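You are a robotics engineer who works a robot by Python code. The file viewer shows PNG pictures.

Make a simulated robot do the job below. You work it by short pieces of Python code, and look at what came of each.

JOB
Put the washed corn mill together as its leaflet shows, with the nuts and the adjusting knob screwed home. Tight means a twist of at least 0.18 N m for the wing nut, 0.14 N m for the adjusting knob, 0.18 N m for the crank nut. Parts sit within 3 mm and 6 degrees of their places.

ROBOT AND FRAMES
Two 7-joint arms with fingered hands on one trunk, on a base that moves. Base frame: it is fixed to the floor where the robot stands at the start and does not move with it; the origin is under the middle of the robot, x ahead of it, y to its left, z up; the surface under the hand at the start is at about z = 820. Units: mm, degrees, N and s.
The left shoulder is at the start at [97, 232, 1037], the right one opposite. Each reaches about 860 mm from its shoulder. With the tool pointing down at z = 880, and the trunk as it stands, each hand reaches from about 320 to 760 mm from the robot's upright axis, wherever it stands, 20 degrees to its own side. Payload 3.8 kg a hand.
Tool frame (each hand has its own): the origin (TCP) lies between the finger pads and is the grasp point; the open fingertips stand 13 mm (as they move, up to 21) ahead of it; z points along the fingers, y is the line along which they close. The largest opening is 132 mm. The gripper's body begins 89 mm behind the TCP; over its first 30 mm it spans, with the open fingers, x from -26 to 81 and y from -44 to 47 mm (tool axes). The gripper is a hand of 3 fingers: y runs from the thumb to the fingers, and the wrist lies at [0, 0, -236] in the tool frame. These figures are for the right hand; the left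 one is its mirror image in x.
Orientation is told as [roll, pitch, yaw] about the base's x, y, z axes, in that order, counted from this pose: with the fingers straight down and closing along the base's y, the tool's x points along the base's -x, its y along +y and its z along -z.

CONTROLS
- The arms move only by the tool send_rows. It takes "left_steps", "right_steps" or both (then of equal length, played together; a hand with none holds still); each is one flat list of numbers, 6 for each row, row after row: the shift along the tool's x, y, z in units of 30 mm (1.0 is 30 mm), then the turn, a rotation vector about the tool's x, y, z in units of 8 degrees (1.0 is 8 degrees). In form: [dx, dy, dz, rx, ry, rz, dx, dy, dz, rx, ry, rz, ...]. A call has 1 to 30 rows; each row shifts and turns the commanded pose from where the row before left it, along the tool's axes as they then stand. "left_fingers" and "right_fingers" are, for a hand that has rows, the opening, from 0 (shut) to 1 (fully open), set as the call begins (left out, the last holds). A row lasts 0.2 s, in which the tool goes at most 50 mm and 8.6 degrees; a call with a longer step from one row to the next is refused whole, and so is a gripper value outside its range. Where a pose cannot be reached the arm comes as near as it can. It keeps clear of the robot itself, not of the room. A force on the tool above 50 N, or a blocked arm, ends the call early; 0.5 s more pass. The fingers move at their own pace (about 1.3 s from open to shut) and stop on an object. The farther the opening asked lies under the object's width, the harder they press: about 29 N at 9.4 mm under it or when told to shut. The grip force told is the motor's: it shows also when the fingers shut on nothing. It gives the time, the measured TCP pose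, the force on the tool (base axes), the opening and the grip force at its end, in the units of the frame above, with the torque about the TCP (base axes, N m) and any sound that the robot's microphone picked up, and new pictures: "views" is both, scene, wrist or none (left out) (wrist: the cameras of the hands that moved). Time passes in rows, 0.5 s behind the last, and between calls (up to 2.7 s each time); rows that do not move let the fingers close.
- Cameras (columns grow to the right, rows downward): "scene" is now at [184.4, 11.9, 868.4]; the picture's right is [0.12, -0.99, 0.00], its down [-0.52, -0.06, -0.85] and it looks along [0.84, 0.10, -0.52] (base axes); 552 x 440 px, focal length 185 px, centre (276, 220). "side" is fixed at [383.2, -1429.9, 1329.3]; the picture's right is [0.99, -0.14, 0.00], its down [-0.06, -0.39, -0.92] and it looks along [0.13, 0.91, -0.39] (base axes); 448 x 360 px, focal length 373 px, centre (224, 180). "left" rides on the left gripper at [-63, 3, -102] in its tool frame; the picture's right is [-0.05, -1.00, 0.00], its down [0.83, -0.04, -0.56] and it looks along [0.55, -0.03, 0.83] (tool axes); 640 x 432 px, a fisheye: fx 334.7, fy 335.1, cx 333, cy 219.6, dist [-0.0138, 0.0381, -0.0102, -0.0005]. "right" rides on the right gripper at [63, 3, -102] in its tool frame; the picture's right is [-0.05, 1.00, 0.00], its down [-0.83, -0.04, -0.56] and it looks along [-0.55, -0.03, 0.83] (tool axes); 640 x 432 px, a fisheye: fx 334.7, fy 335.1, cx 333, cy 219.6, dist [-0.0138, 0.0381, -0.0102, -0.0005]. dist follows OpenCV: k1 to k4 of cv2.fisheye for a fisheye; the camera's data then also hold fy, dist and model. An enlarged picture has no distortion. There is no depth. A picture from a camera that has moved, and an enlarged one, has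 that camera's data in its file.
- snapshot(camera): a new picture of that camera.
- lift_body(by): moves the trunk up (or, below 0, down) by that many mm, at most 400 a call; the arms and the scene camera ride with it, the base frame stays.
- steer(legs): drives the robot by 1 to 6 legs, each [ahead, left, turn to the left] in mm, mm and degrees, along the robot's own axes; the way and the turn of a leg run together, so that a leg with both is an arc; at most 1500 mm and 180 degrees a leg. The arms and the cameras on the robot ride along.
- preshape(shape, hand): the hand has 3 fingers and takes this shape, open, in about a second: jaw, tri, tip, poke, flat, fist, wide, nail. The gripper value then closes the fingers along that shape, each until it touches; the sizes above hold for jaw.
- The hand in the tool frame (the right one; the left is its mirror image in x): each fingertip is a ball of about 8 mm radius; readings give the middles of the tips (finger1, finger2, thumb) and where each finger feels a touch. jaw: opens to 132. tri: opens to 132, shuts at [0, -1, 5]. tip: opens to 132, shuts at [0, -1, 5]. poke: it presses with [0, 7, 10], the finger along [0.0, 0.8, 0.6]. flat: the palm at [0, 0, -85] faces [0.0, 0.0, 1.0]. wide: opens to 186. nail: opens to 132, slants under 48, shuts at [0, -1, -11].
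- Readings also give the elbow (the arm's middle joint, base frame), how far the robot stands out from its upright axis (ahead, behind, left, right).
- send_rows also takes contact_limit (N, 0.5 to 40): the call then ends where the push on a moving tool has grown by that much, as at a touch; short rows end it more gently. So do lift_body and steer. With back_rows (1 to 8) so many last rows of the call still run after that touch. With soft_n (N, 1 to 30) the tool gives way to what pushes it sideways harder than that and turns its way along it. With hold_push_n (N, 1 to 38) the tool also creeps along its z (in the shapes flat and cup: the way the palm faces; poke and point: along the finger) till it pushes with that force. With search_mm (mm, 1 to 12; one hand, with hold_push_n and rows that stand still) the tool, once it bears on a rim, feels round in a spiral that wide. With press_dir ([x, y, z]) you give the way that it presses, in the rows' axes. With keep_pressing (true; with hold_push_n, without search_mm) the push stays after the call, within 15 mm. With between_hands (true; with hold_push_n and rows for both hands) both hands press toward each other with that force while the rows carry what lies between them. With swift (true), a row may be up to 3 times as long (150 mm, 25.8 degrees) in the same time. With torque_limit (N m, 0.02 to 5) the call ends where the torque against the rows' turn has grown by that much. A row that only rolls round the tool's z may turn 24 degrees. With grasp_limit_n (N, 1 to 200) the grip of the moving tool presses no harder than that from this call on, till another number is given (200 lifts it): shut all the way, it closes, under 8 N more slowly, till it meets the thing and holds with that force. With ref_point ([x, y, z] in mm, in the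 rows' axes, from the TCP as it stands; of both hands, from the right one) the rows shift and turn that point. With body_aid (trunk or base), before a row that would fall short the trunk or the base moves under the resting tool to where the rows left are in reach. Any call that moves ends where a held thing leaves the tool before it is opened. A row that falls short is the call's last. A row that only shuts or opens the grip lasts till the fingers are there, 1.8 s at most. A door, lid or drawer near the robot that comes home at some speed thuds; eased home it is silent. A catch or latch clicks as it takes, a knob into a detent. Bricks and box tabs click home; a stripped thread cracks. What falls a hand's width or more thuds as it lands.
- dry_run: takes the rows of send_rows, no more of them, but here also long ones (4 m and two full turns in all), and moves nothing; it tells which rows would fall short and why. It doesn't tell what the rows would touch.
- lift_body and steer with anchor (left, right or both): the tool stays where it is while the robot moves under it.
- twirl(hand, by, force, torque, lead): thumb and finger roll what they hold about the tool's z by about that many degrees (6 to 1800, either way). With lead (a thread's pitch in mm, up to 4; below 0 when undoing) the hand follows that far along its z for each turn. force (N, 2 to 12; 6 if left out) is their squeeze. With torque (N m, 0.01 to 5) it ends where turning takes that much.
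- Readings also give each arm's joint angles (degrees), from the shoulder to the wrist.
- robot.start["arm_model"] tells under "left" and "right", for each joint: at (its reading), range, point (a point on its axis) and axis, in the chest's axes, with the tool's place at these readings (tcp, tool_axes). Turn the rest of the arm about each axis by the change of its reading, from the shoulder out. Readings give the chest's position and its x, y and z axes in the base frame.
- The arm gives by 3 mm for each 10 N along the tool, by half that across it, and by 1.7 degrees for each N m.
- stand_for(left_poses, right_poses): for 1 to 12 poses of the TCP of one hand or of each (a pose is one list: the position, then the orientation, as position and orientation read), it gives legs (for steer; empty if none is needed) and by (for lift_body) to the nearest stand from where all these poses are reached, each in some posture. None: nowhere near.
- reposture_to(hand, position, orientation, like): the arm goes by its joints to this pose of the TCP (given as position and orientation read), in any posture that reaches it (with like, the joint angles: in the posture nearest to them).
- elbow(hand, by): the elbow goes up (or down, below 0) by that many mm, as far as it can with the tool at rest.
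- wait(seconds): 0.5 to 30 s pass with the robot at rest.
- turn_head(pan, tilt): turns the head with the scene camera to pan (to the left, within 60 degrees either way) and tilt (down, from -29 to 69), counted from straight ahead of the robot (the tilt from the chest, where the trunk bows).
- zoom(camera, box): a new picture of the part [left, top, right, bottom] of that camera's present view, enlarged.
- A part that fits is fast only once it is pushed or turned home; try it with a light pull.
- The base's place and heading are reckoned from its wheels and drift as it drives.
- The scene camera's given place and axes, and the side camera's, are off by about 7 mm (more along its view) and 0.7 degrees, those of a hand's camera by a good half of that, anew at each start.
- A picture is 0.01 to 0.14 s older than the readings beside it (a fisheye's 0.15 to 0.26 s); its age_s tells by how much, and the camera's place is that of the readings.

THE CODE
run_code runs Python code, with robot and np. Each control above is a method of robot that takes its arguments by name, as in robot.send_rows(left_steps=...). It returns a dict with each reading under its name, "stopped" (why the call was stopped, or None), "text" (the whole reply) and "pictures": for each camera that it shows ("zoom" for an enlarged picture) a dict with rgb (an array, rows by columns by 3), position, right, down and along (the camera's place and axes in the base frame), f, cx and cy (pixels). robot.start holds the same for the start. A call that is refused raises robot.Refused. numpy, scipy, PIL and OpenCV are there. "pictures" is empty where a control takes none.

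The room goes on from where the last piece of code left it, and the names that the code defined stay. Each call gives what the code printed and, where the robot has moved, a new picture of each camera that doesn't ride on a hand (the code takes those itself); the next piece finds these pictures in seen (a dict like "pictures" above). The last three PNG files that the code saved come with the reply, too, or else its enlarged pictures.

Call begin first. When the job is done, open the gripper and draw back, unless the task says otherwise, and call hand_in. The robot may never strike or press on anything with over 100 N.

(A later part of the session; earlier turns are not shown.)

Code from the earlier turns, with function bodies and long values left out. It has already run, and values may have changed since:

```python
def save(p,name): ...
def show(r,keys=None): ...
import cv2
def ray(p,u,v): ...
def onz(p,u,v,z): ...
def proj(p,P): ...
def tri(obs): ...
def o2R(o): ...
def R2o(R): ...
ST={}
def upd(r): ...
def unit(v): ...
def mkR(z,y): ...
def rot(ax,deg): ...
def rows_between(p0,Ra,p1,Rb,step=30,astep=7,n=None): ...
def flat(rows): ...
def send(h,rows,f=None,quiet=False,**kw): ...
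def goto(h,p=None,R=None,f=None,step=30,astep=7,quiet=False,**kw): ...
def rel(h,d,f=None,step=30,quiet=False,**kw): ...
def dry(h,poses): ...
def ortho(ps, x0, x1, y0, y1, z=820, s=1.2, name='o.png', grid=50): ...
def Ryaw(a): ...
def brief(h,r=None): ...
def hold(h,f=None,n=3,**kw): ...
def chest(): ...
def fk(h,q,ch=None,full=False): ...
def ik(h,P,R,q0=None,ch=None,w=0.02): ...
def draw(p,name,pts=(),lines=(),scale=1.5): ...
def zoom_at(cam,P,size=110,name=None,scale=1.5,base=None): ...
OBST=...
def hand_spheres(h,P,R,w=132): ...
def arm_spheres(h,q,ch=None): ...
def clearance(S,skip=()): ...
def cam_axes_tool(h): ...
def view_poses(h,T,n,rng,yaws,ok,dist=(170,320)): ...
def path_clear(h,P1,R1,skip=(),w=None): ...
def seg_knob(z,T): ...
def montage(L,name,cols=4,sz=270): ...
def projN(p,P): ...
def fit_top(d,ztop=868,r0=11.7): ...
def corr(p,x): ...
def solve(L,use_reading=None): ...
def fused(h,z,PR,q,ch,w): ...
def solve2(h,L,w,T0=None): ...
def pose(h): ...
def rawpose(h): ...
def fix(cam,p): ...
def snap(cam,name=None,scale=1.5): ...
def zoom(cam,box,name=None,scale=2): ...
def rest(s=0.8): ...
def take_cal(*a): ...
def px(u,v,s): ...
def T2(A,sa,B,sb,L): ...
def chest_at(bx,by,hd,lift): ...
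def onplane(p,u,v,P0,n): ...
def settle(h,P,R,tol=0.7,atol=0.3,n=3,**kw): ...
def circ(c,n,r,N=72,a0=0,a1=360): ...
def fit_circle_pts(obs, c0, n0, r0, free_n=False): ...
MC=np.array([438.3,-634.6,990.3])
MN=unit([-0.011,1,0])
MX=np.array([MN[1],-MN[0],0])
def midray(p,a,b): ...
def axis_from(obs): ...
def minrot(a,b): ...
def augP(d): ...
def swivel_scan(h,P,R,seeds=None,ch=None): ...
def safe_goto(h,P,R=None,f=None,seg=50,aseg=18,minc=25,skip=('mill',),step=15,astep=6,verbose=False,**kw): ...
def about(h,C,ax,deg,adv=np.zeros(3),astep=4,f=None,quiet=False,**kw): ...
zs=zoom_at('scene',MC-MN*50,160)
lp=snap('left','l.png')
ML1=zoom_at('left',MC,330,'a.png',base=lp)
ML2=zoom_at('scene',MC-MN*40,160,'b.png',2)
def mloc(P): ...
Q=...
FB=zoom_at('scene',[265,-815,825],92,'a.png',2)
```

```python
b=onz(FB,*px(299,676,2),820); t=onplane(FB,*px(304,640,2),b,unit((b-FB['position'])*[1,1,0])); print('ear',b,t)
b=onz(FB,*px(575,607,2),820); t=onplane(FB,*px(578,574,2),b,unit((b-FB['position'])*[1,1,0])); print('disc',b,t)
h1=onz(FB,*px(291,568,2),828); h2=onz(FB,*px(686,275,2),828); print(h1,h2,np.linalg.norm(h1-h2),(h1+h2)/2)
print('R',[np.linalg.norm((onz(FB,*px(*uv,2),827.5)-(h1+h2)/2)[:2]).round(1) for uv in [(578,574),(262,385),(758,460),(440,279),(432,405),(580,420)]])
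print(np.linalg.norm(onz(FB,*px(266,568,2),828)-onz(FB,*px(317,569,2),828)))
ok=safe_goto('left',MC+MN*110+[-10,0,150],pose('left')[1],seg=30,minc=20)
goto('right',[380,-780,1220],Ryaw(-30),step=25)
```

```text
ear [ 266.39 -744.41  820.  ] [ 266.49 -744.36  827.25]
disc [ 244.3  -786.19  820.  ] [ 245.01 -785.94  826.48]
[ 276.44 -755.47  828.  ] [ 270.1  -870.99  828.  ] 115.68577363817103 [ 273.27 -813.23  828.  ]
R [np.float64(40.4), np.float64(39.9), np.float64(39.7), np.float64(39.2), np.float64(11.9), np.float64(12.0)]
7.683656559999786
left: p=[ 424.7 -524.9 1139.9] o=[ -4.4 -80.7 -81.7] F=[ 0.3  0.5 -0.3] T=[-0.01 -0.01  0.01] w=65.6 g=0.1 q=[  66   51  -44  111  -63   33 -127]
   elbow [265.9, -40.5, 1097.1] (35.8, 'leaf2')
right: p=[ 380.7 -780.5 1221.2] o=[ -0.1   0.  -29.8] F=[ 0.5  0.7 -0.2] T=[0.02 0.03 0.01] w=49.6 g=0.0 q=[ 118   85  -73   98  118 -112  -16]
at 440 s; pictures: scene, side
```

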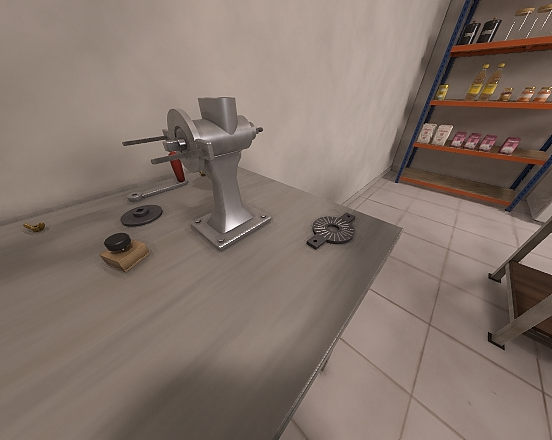

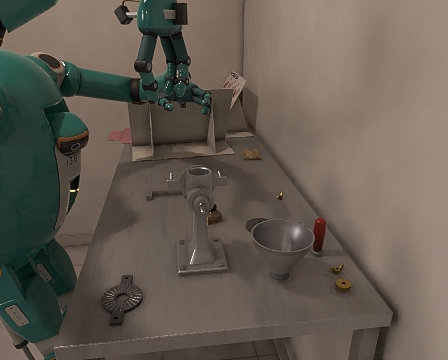

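```python
r=upd(robot.steer(legs=[[-45,0,0],[0,-250,0]])); print(r['robot x, y, heading'],r['stopped'],r['stands out'])
OBST['mill']=([370,-790,820],[507,-573,1045])
goto('right',[300,-1090,1230],rot([0,1,0],-20)@Ryaw(-20),step=25)
FC=np.array([273.3,-813.2,827]); RF=Ryaw(-93.1)
dry('left',[([300,-740,1120],rot([1,0,0],-30)@RF),([275,-800,980],RF),(FC+[0,0,6],RF)])
print(path_clear('left',[300,-740,1120],rot([1,0,0],-30)@RF))
```

```text
[-58.0, -716.4, 0.3] None [508.0, 280.0, 496.0, 558.0]
right: p=[  299.9 -1090.6  1229.6] o=[  7.  -18.8 -21. ] F=[-1.1  1.2 -0.3] T=[ 0.    0.01 -0.01] w=49.6 g=0.0 q=[116 108 -67 116 112 -99 -32]
every row is in reach
left fingertips at the last pose, as now bent (base frame): [[314.0, -827.0, 828.0], [314.0, -803.0, 828.0], [232.0, -811.0, 829.0]]
(60.2, 'mill')
at 445 s; pictures: scene, side
```

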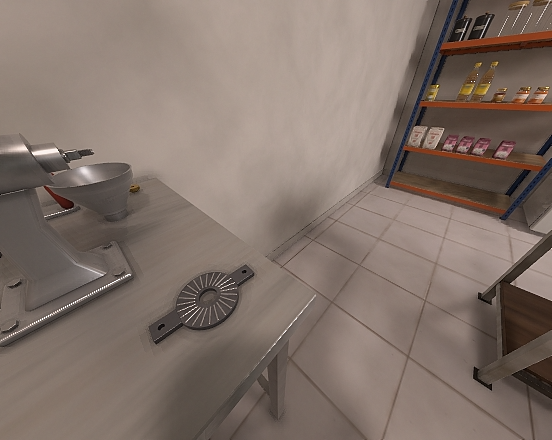

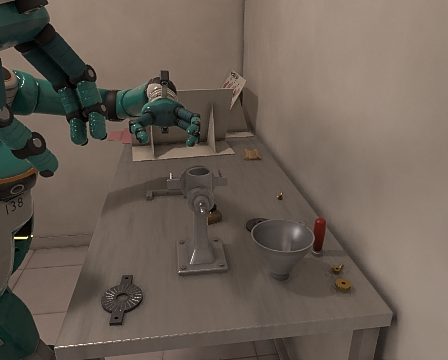

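```python
ok=safe_goto('left',[310,-760,1120],rot([1,0,0],-30)@RF,f=0.72)
ok=safe_goto('left',[278,-800,980],RF)
ok=safe_goto('left',FC+[0,-25,70],RF)
rest(); print(ST['left_fingertips'])
lp=snap('left','l.png'); ortho(lp,210,340,-900,-730,z=827.3,s=6,grid=10)
FB=zoom_at('scene',FC,130,'a.png',2)
```

```text
left: p=[ 309.9 -759.8 1119.9] o=[  2.  -29.8 -93.5] F=[-0.5 -0.5 -1.1] T=[-0.02  0.    0.02] w=91.3 g=0.1 q=[104  51 -64 112 -70  68 -98]
   elbow [258.2, -351.9, 1275.8] (236.1, 'mill')
left: p=[ 277.2 -802.6  979.2] o=[  0.3  -0.3 -93.1] F=[ 0.6  0.5 -0.1] T=[0.02 0.   0.  ] w=91.3 g=0.2 q=[111  24 -83 100 -79  79 -86]
   elbow [288.5, -505.6, 1268.7] (163.6, 'mill')
left: p=[ 274.6 -836.7  899.9] o=[ -0.1   0.1 -93.1] F=[ 0.2 -0.8 -0.1] T=[-0.01 -0.04 -0.02] w=91.3 g=0.0 q=[105  14 -88  92 -86  74 -85]
   elbow [287.1, -550.3, 1212.9] (102.2, 'mill')
[[-11.7, 55.1, 5.1], [12.1, 55.7, 4.9], [-0.5, -57.0, 4.3]]
at 455 s; pictures: scene, side, l.png, o.png, a.png
```

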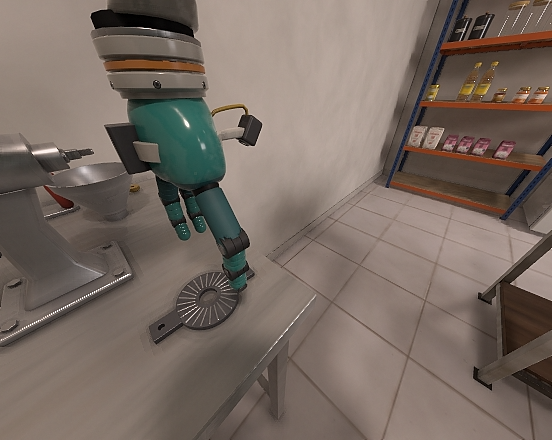

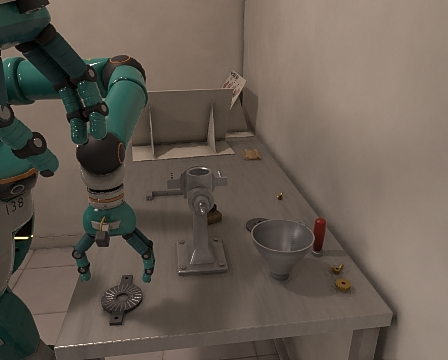

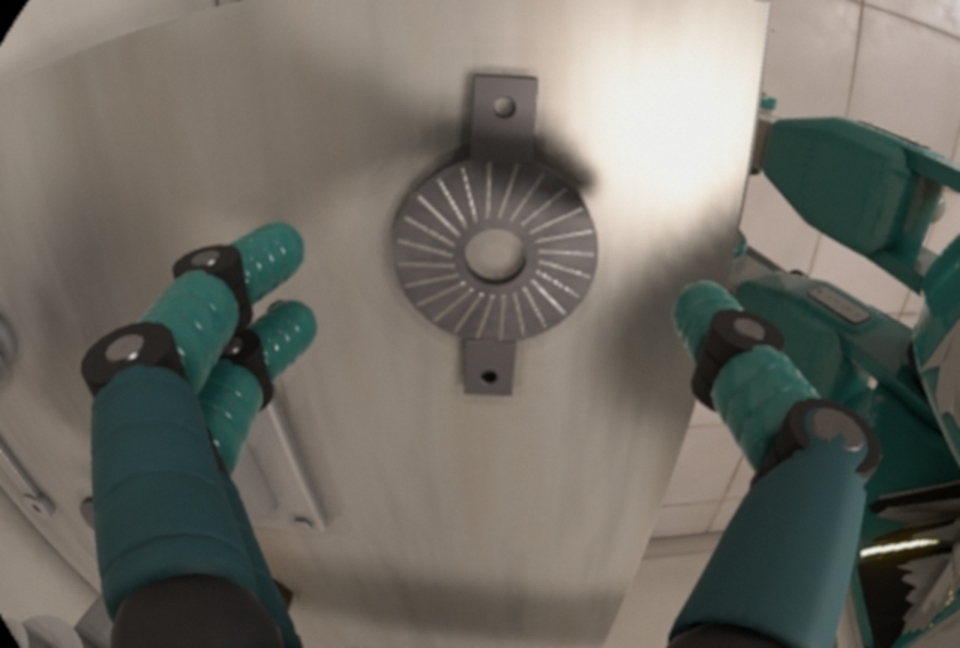

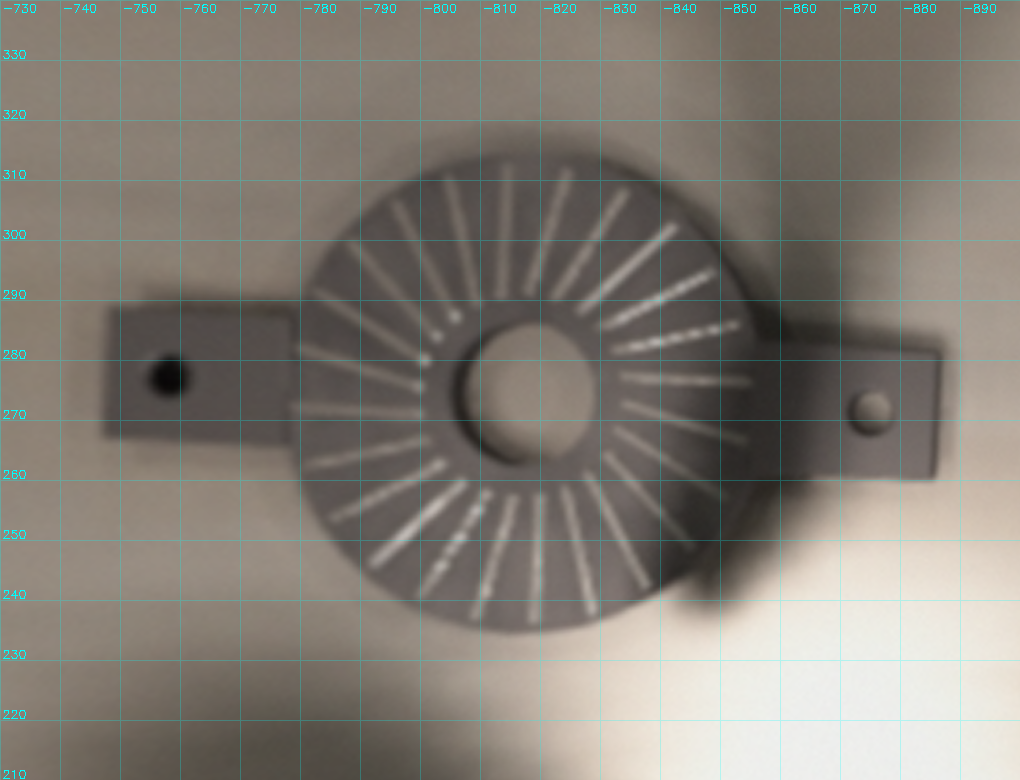

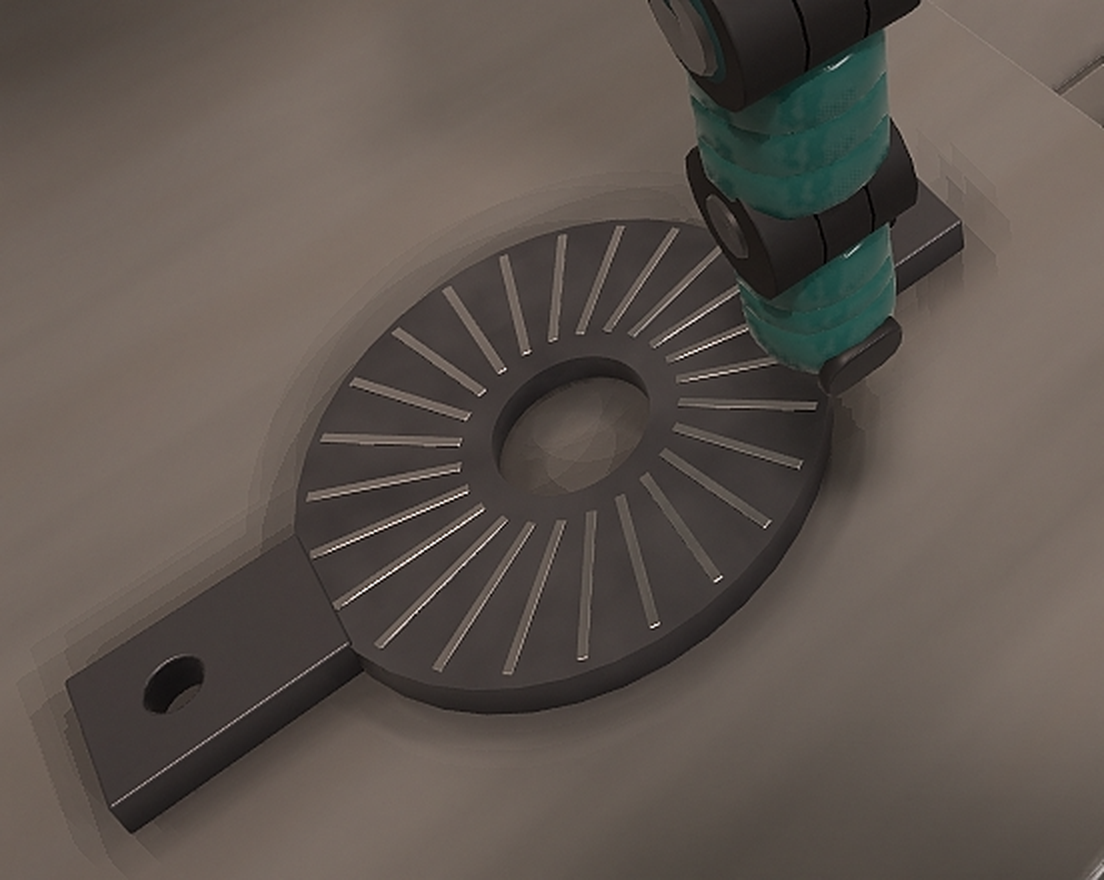

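```python
FC=np.array([274.2,-816.6,827]); RF=Ryaw(-93.0)
goto('left',[FC[0],FC[1],850],RF,step=10); settle('left',np.array([FC[0],FC[1],850]),RF)
r=rel('left',[0,0,-22],step=2,contact_limit=4)
hold('left',n=6,hold_push_n=5); print(pose('left')[0],ST['left_fingertips'])
hold('left',f=0,n=8,hold_push_n=5,grasp_limit_n=14); print(pose('left')[0],ST['left_fingertips'])
zoom_at('scene',FC,130,'a.png',2); snap('left','l.png');
```

```text
left: p=[ 272.1 -815.5  848.3] o=[ -0.1   0.  -93.1] F=[ 0.2 -0.5  0.6] T=[ 0.02  0.01 -0.01] w=91.3 g=0.1 q=[100  15 -93  94 -91  70 -84]
err [ 0.17 -0.05 -0.3 ] [ 0.   0.1 -0.1]
left: p=[ 274.4 -815.9  833.6] o=[  0.1   0.  -93.2] F=[-0.4  0.7  1.4] T=[ 0.   -0.02 -0.01] w=94.9 g=0.0 q=[ 99  14 -94  93 -92  69 -84] | left_touch: [-, [11.1, 59.3, 13.5], -] | stopped in row 10 (left hand): the force on the tool changed by as much as was asked; the commanded pose now lies on the row's line, as far along as the tool got
left: p=[ 274.6 -816.   833.1] o=[  0.4   0.1 -93.1] F=[-1.3 -0.2  5.3] T=[ 0.02 -0.27  0.01] w=94.3 g=0.1 q=[ 99  14 -94  93 -93  69 -84] | left_touch: [[-11.4, 59.8, 13.5], [12.0, 59.2, 14.5], -]
[ 274.65 -817.09  834.  ] [[-12.3, 56.3, 4.6], [12.2, 55.0, 4.5], [-0.5, -57.0, 4.3]]
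left: p=[ 276.5 -817.3  833.9] o=[  0.4   0.1 -93.1] F=[1.3 0.  5.5] T=[-0.01 -0.19 -0.01] w=72.1 g=10.6 q=[ 99  14 -94  93 -93  69 -84] | left_touch: [[-11.1, 40.2, 12.9], [10.8, 40.4, 12.7], [1.0, -42.8, 6.3]]
[ 276.53 -817.59  834.18] [[-11.9, 40.5, 5.3], [11.6, 41.2, 4.2], [-0.4, -51.2, 5.1]]
at 463 s; pictures: scene, side, a.png, l.png
```

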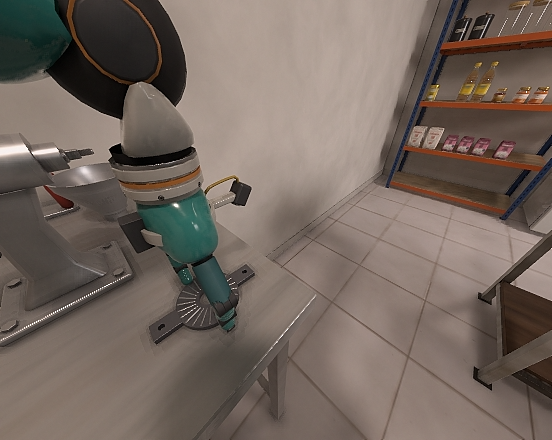

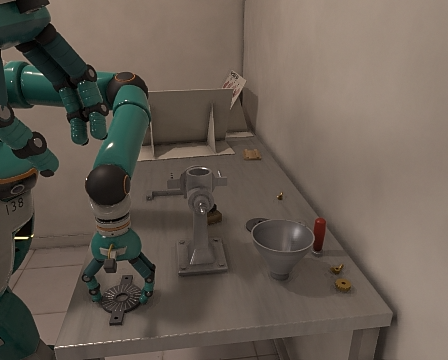

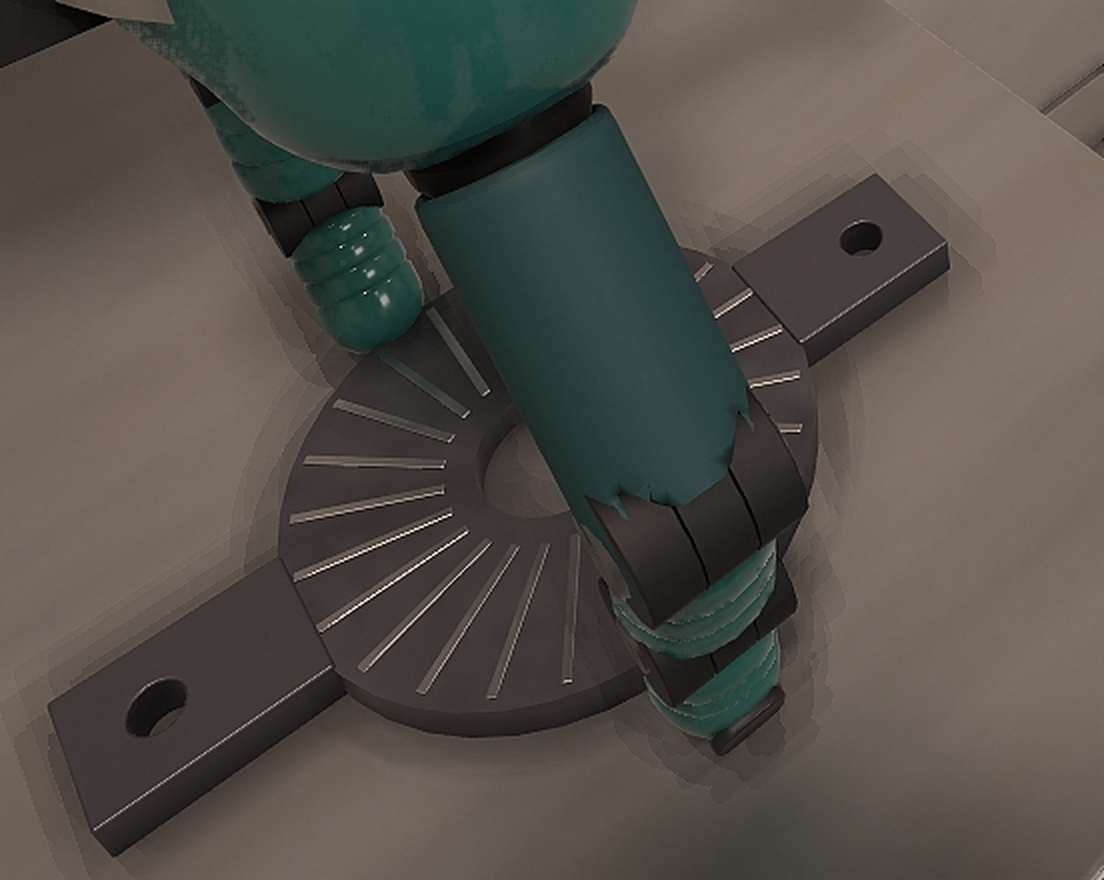

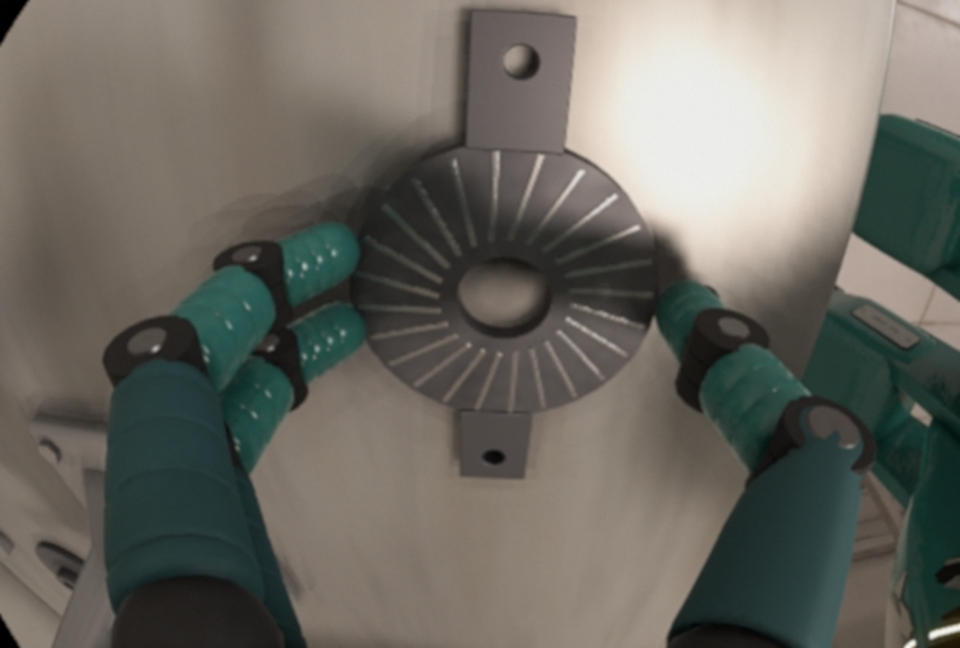

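```python
rel('left',[0,0,9],step=2); print(ST['left_fingertips'])
hold('left',n=8); a1=zoom('left',[200,60,470,300],'a.png')
for i in range(3):
    rel('left',[0,12,0],step=6,quiet=True); rel('left',[0,-12,0],step=6,quiet=True)
hold('left',n=8); print(ST['left_fingertips']); a2=zoom('left',[200,60,470,300],'b.png')
def shift(a,b,box):
    A=np.asarray(a['rgb']).astype('float32').mean(2)[box[1]:box[3],box[0]:box[2]];B=np.asarray(b['rgb']).astype('float32').mean(2)[box[1]:box[3],box[0]:box[2]]
    return cv2.phaseCorrelate(A,B,cv2.createHanningWindow(A.shape[::-1],cv2.CV_32F))
print(shift(a1,a2,[200,200,440,440]))
```

```text
left: p=[ 274.7 -816.5  840.1] o=[ -0.2   0.1 -93. ] F=[-0.6  0.  -3. ] T=[0.01 0.   0.01] w=56.9 g=13.9 q=[100  14 -94  93 -92  70 -84] | left_touch: [[-6.8, 33.9, 14.4], [7.5, 34.0, 12.9], [0.9, -43.5, 12.8]]
[[-12.0, 34.2, 5.3], [12.1, 34.3, 4.6], [-0.2, -39.8, 3.9]]
left: p=[ 274.9 -816.6  840.5] o=[ -0.2   0.  -93. ] F=[-1.1  0.4 -3.1] T=[-0.01  0.02 -0.02] w=56.9 g=14.1 q=[100  14 -93  93 -92  70 -84] | left_touch: [[-6.6, 33.5, 14.7], [7.6, 33.5, 14.3], [0.8, -43.5, 12.8]]
left: p=[ 275.9 -816.1  842. ] o=[ -0.2   0.  -93. ] F=[-0.2 -0.7 -2.2] T=[0.   0.01 0.01] w=56.9 g=14.1 q=[100  14 -93  93 -92  70 -84] | left_touch: [[-7.4, 34.0, 13.4], [6.8, 33.2, 14.3], [0.8, -44.2, 12.4]]
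[[-12.0, 34.2, 5.3], [12.1, 34.3, 4.6], [-0.2, -39.8, 3.9]]
((-0.04470433545897379, -0.4204808892368135), 0.7720717583762274)
at 473 s; pictures: scene, side, a.png, b.png
```

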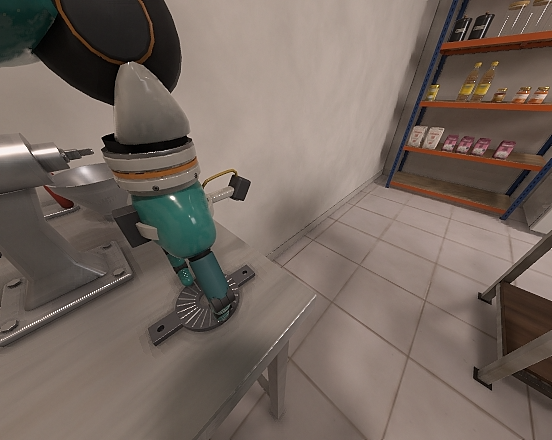

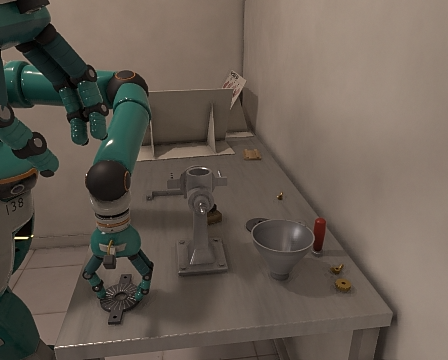

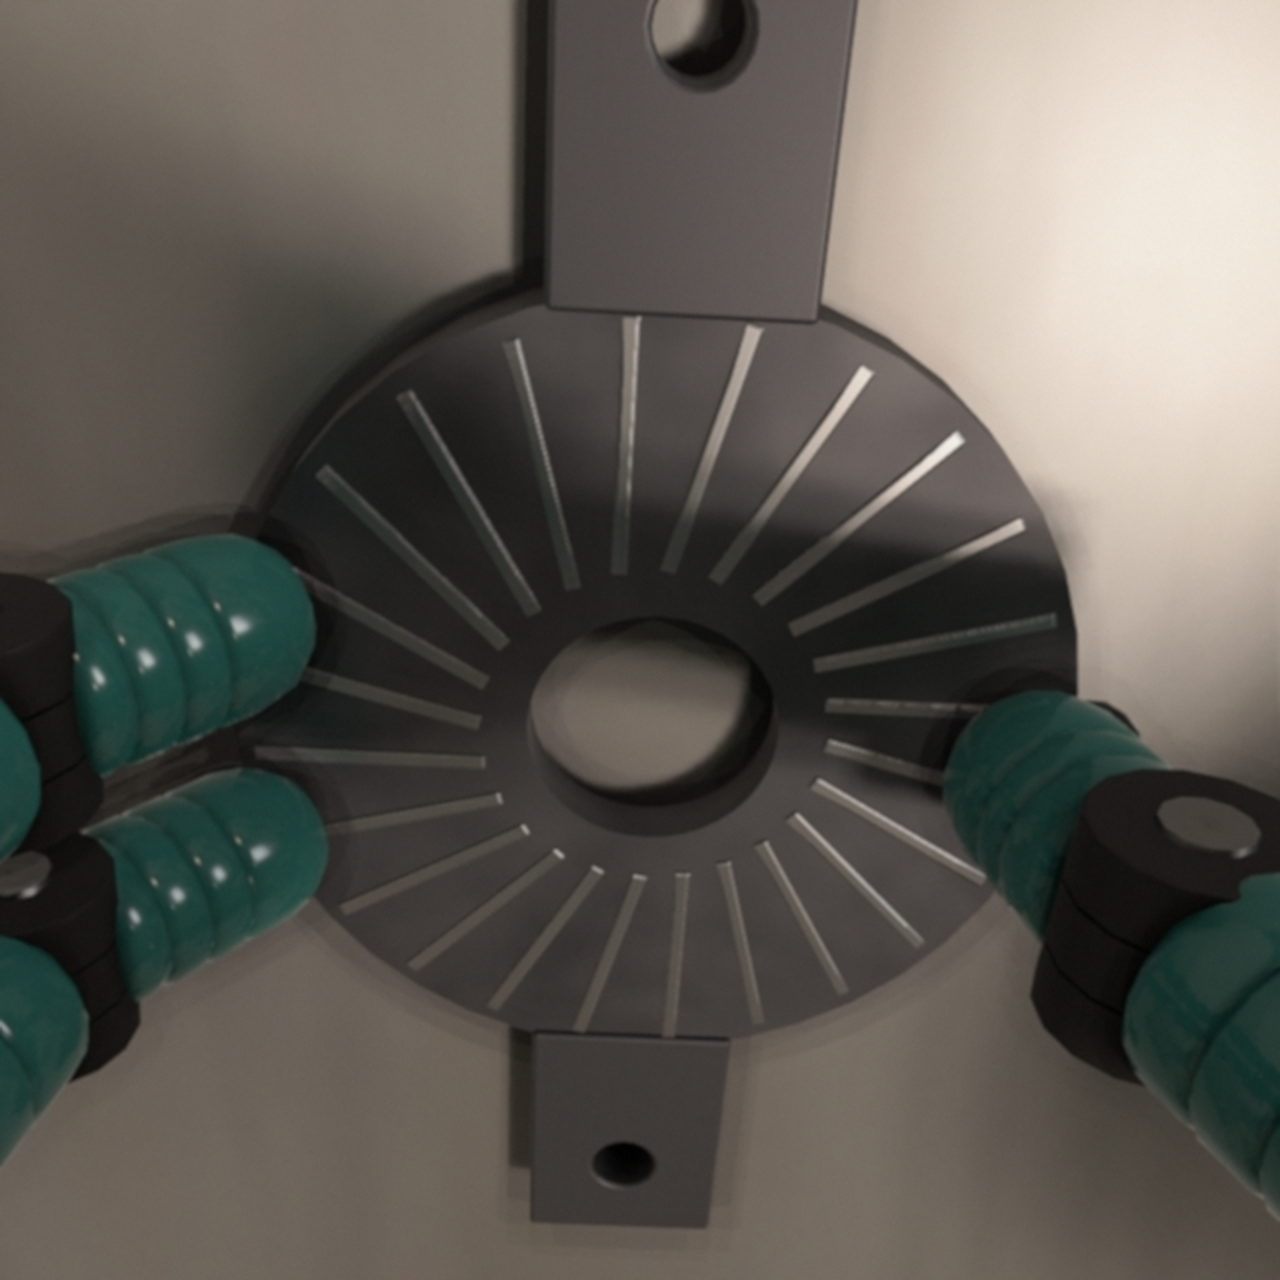

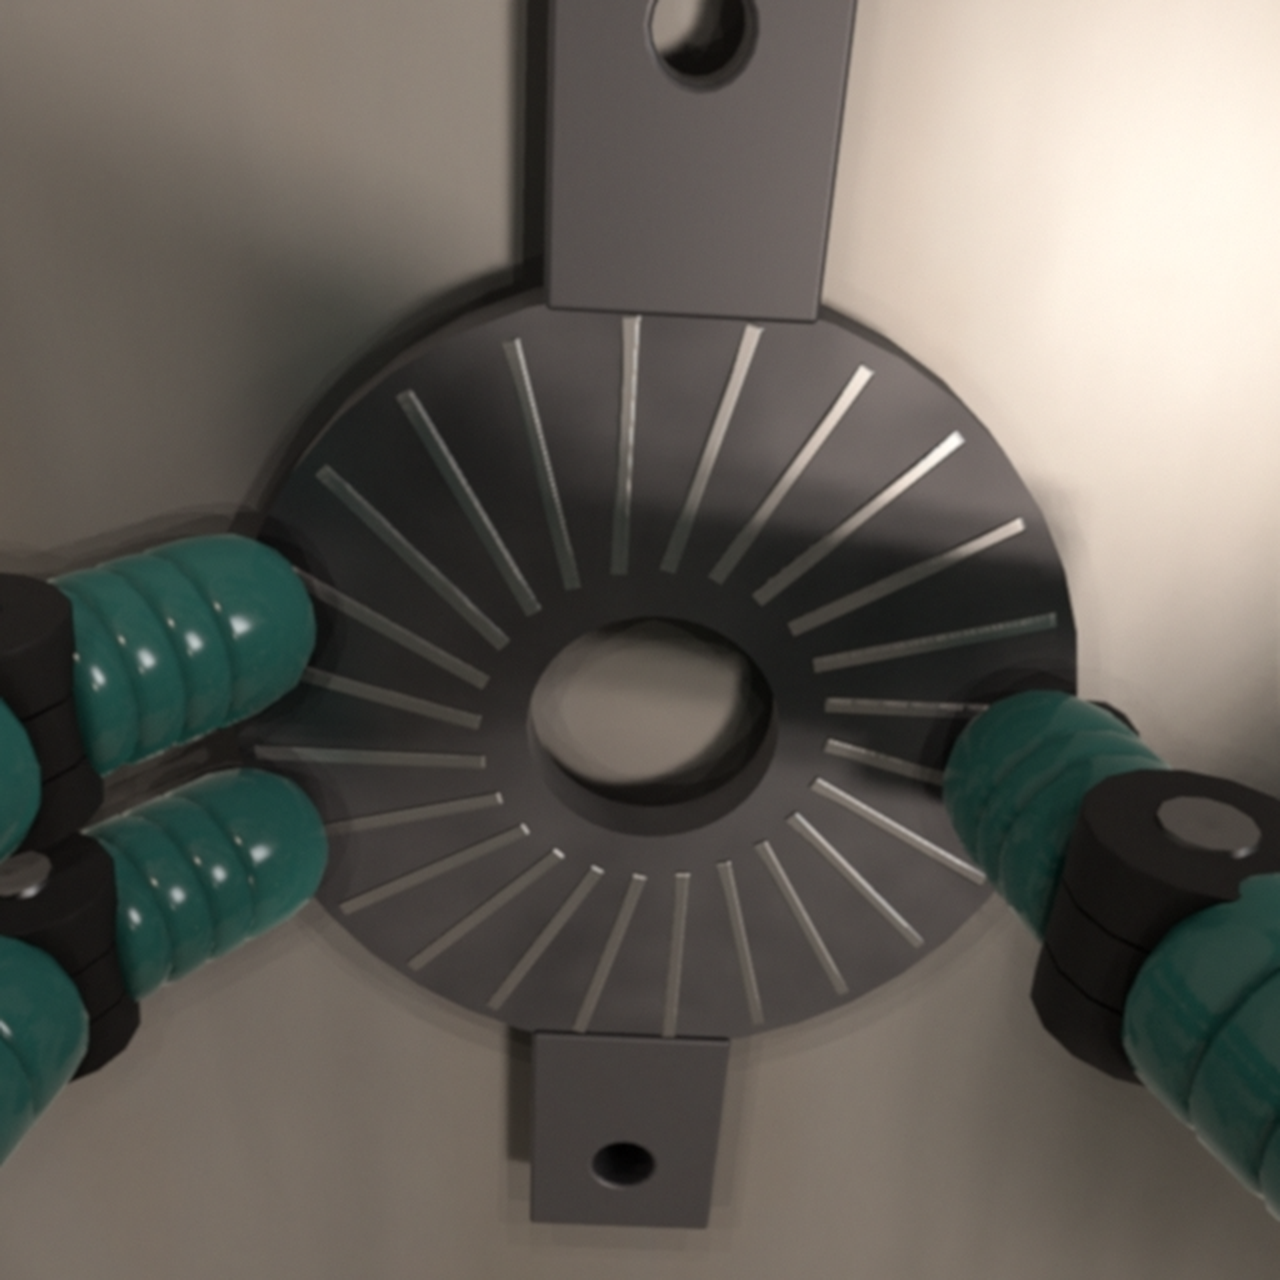

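```python
upd(robot.turn_head(pan=45,tilt=30))
BZ=zoom_at('scene',[360,-345,835],110,'a.png',2)
r=goto('left',[278,-640,846],RF,step=10)
r=goto('left',[290,-480,846],RF,step=10); print(ST['left_elbow'])
snap('left','l.png');
```

```text
left: p=[ 276.5 -640.2  843.5] o=[  0.3   0.3 -93. ] F=[ 0.3 -0.6 -1.5] T=[ 0.    0.   -0.02] w=56.9 g=13.6 q=[ 97  44 -99 120 -99  65 -87] | left_touch: [[-7.2, 34.0, 14.8], [6.6, 33.5, 14.2], [1.1, -43.7, 13.5]]
left: p=[ 288.9 -477.2  845.8] o=[ -0.1  -0.1 -92.7] F=[ 0.1  0.1 -2.4] T=[ 0.   -0.01  0.03] w=56.9 g=14.3 q=[  92   72 -104  126  -99   60 -110] | left_touch: [[-6.4, 34.6, 13.8], [6.3, 33.6, 14.3], [0.4, -44.5, 12.9]]
[185.6, -241.3, 1232.1]
at 482 s; pictures: scene, side, a.png, l.png
```

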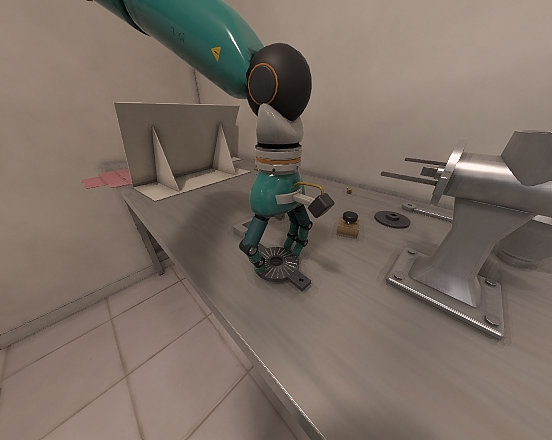

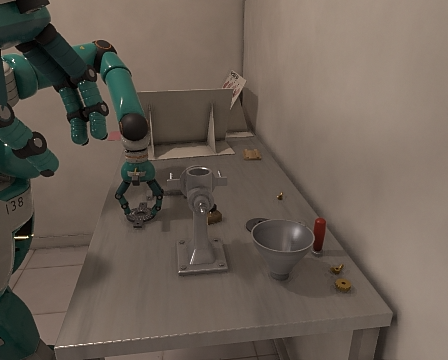

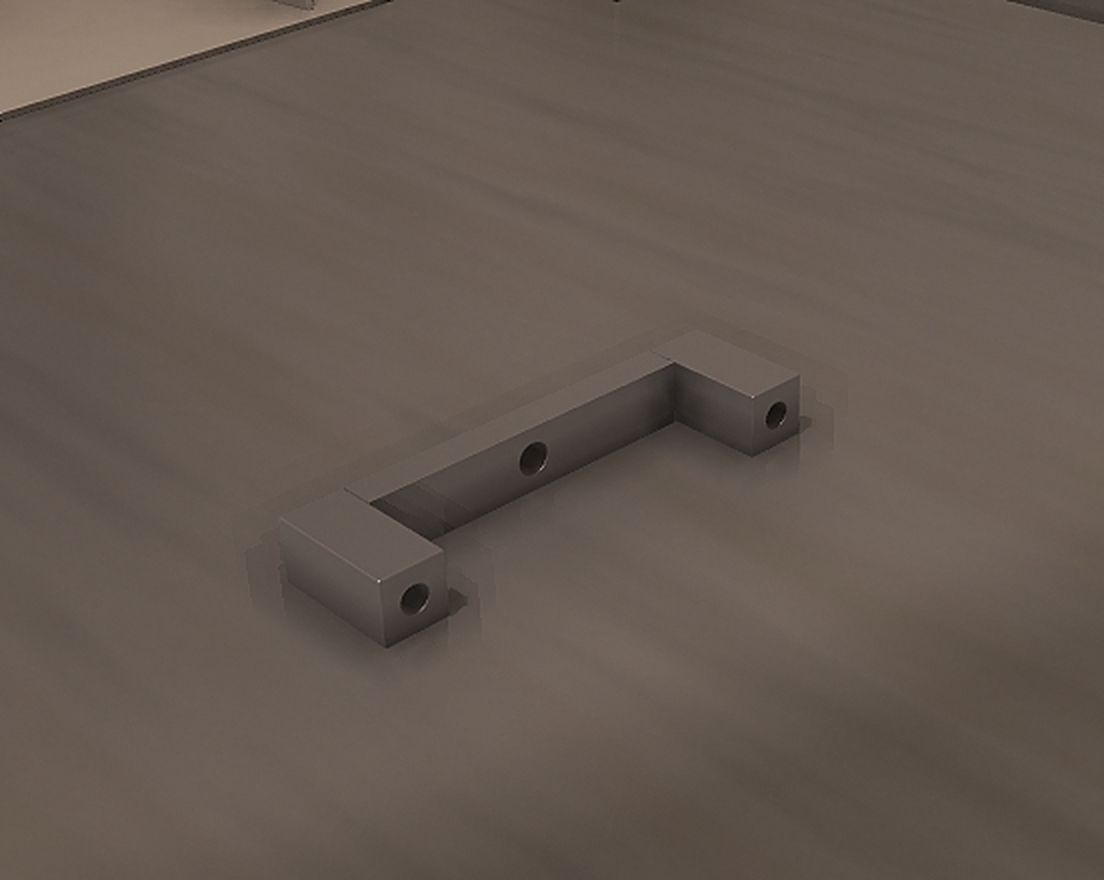

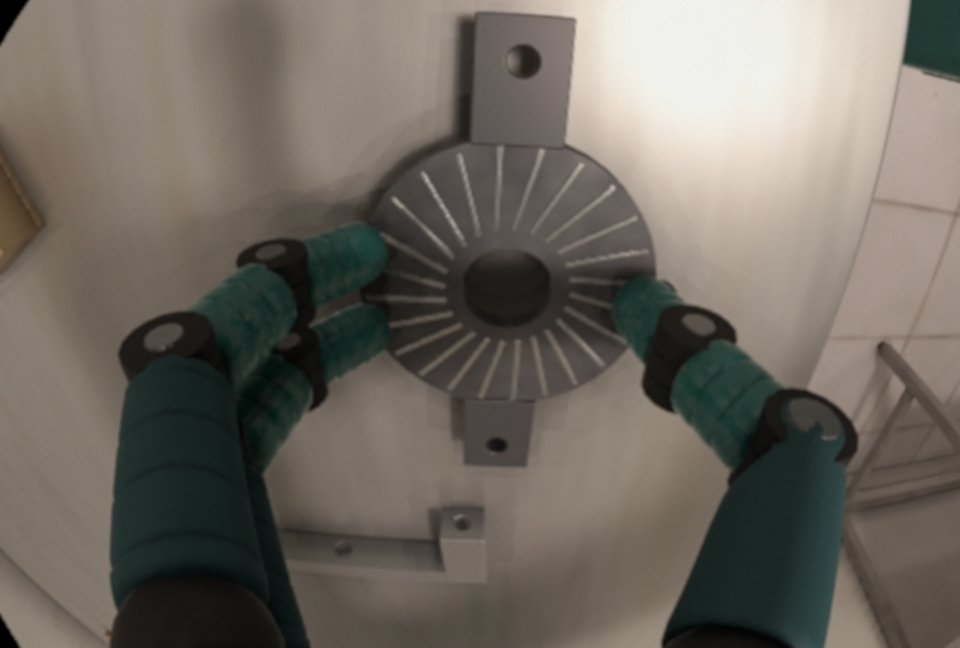

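```python
c=[onz(BZ,*px(*uv,2),838) for uv in [(278,521),(381,580),(800,376),(697,331)]]; print(np.array(c), onz(BZ,*px(387,647,2),820))
BC=np.mean(c,0); bd=unit(c[2]-c[1]+c[3]-c[0]); byaw=np.degrees(np.arctan2(bd[1],bd[0])); print(BC,byaw)
RB=Ryaw(byaw)
r=goto('left',[320,-460,848],RB,step=10,astep=4)
r=goto('left',[335,-440,868],RB,step=5)
tgt=BC+RB[:,1]*5  # the disc sits 4 mm to the thumb's side
r=goto('left',[tgt[0],tgt[1],868],RB,step=8)
rest(); snap('left','l.png'); zoom_at('scene',[360,-345,845],110,'a.png',2);
```

```text
[[ 290.98 -332.26  838.  ]
 [ 293.18 -368.27  838.  ]
 [ 424.88 -368.28  838.  ]
 [ 424.58 -330.72  838.  ]] [ 293.17 -367.56  820.  ]
[ 358.4  -349.88  838.  ] 0.32966253801738454
left: p=[ 321.5 -461.7  848.6] o=[ 0.  -0.2  0.5] F=[ 0.2  0.6 -2.9] T=[0.05 0.01 0.02] w=56.9 g=14.0 q=[  90   73 -100  119  -96   62  -24] | left_touch: [[-6.9, 33.8, 14.7], [6.7, 34.0, 14.7], [1.0, -43.2, 12.9]]
left: p=[ 334.8 -439.5  869.4] o=[ 0.  -0.2  0.3] F=[-0.3  0.7 -2.5] T=[ 0.03 -0.03  0.01] w=56.9 g=14.2 q=[ 92  76 -99 117 -91  64 -31] | left_touch: [[-7.0, 34.2, 13.9], [6.6, 33.9, 13.9], [1.1, -43.9, 13.3]]
left: p=[ 358.6 -343.8  867.4] o=[ 0.  -0.1  0.4] F=[-0.7 -0.2 -2.2] T=[0.   0.01 0.02] w=56.9 g=14.3 q=[  89   84 -100  107  -86   62  -51] | left_touch: [[-6.6, 33.6, 13.7], [6.8, 34.2, 14.1], [0.6, -44.8, 13.3]]
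at 493 s; pictures: scene, side, l.png, a.png
```

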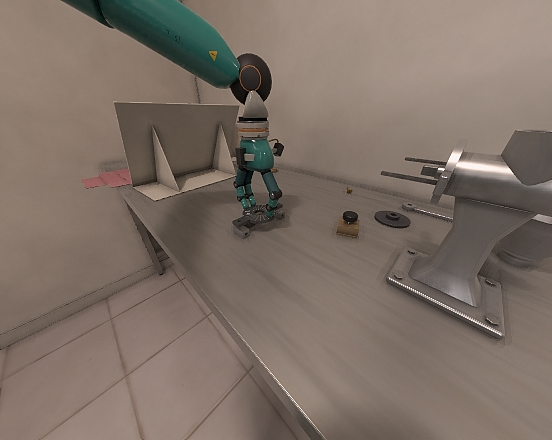

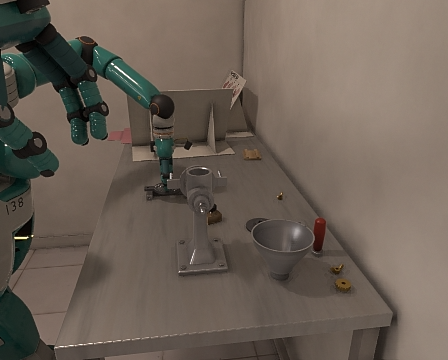

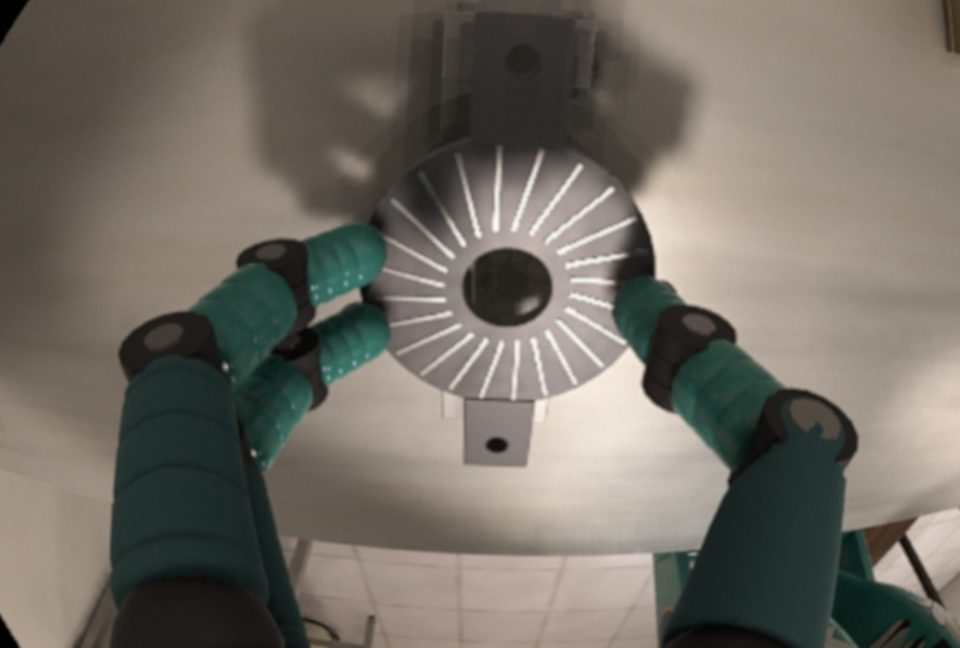

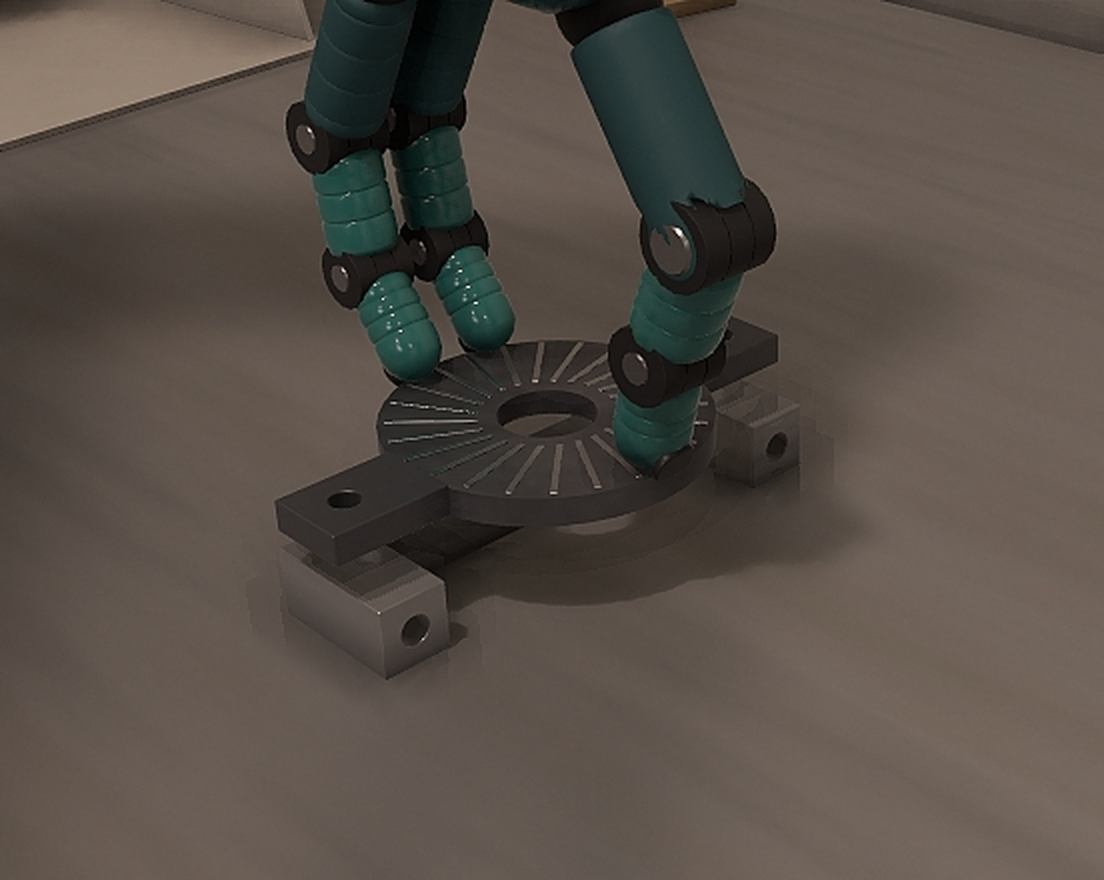

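```python
r=rel('left',[0,0,-13],step=1.5,contact_limit=3)
hold('left',f=0.72,n=6)
P,R=pose('left'); tg=P-RB[:,1]*4.5; tg[2]=845.7
goto('left',tg,RB,step=2,contact_limit=4); print(pose('left')[0])
hold('left',f=0,n=8,grasp_limit_n=22); print(ST['left_fingertips'])
rel('left',[0,0,8],step=2); hold('left',n=6); print(ST['left_fingertips'])
rest(); FZ1=zoom('left',[170,10,490,330],'b.png',1.5); FZ2=zoom_at('scene',[360,-345,845],92,'a.png',2); FP=pose('left')
```

```text
left: p=[ 358.4 -346.2  858.3] o=[ 0.  -0.1  0.4] F=[-0.3  0.3 -2.1] T=[-0.04  0.    0.04] w=56.9 g=13.4 q=[  88   83 -100  106  -86   61  -50] | left_touch: [[-6.5, 33.9, 13.8], [6.4, 34.6, 14.6], [1.4, -44.2, 12.8]] | stopped in row 9 (left hand): the force on the tool changed by as much as was asked; the commanded pose now lies on the row's line, as far along as the tool got
left: p=[ 357.9 -345.1  858.3] o=[ 0.  -0.1  0.4] F=[ 0.  -0.5 -0.5] T=[-0.04 -0.01 -0.01] w=94.0 g=0.0 q=[  88   83 -100  106  -86   61  -50]
left: p=[ 357.4 -350.2  846. ] o=[ 0.1 -0.1  0.4] F=[-0.5 -0.6 -0.2] T=[0.03 0.   0.02] w=94.0 g=0.1 q=[  86   82 -100  106  -88   59  -49]
[ 358.16 -349.3   845.54]
left: p=[ 357.  -350.   846.2] o=[0.1 0.1 0. ] F=[-0.6 -0.1 -0.4] T=[-0.05  0.   -0.02] w=70.3 g=21.7 q=[  87   82 -100  106  -88   60  -50] | left_touch: [[-10.2, 37.1, 5.4], [10.4, 36.4, 4.8], [-1.4, -40.4, 3.3]]
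[[-11.9, 42.4, 4.3], [11.4, 41.5, 4.0], [0.0, -46.7, 4.8]]
left: p=[ 358.1 -348.7  853.5] o=[0.1 0.1 0.1] F=[-0.9 -0.6 -2.4] T=[ 0.02 -0.01 -0.02] w=70.3 g=22.2 q=[  87   82 -100  106  -87   61  -50] | left_touch: [[-10.6, 36.8, 4.7], [10.1, 36.1, 5.3], [-0.3, -40.5, 4.1]]
left: p=[ 358.1 -348.7  853.3] o=[0.1 0.1 0.1] F=[-0.2 -0.1 -2.3] T=[0.   0.   0.03] w=70.3 g=22.3 q=[  87   82 -100  106  -87   61  -50] | left_touch: [[-10.1, 37.4, 4.6], [10.2, 36.6, 5.1], [-1.3, -41.4, 4.3]]
[[-11.9, 42.4, 4.3], [11.4, 41.5, 4.0], [0.0, -46.7, 4.8]]
at 506 s; pictures: scene, side, b.png, a.png
```

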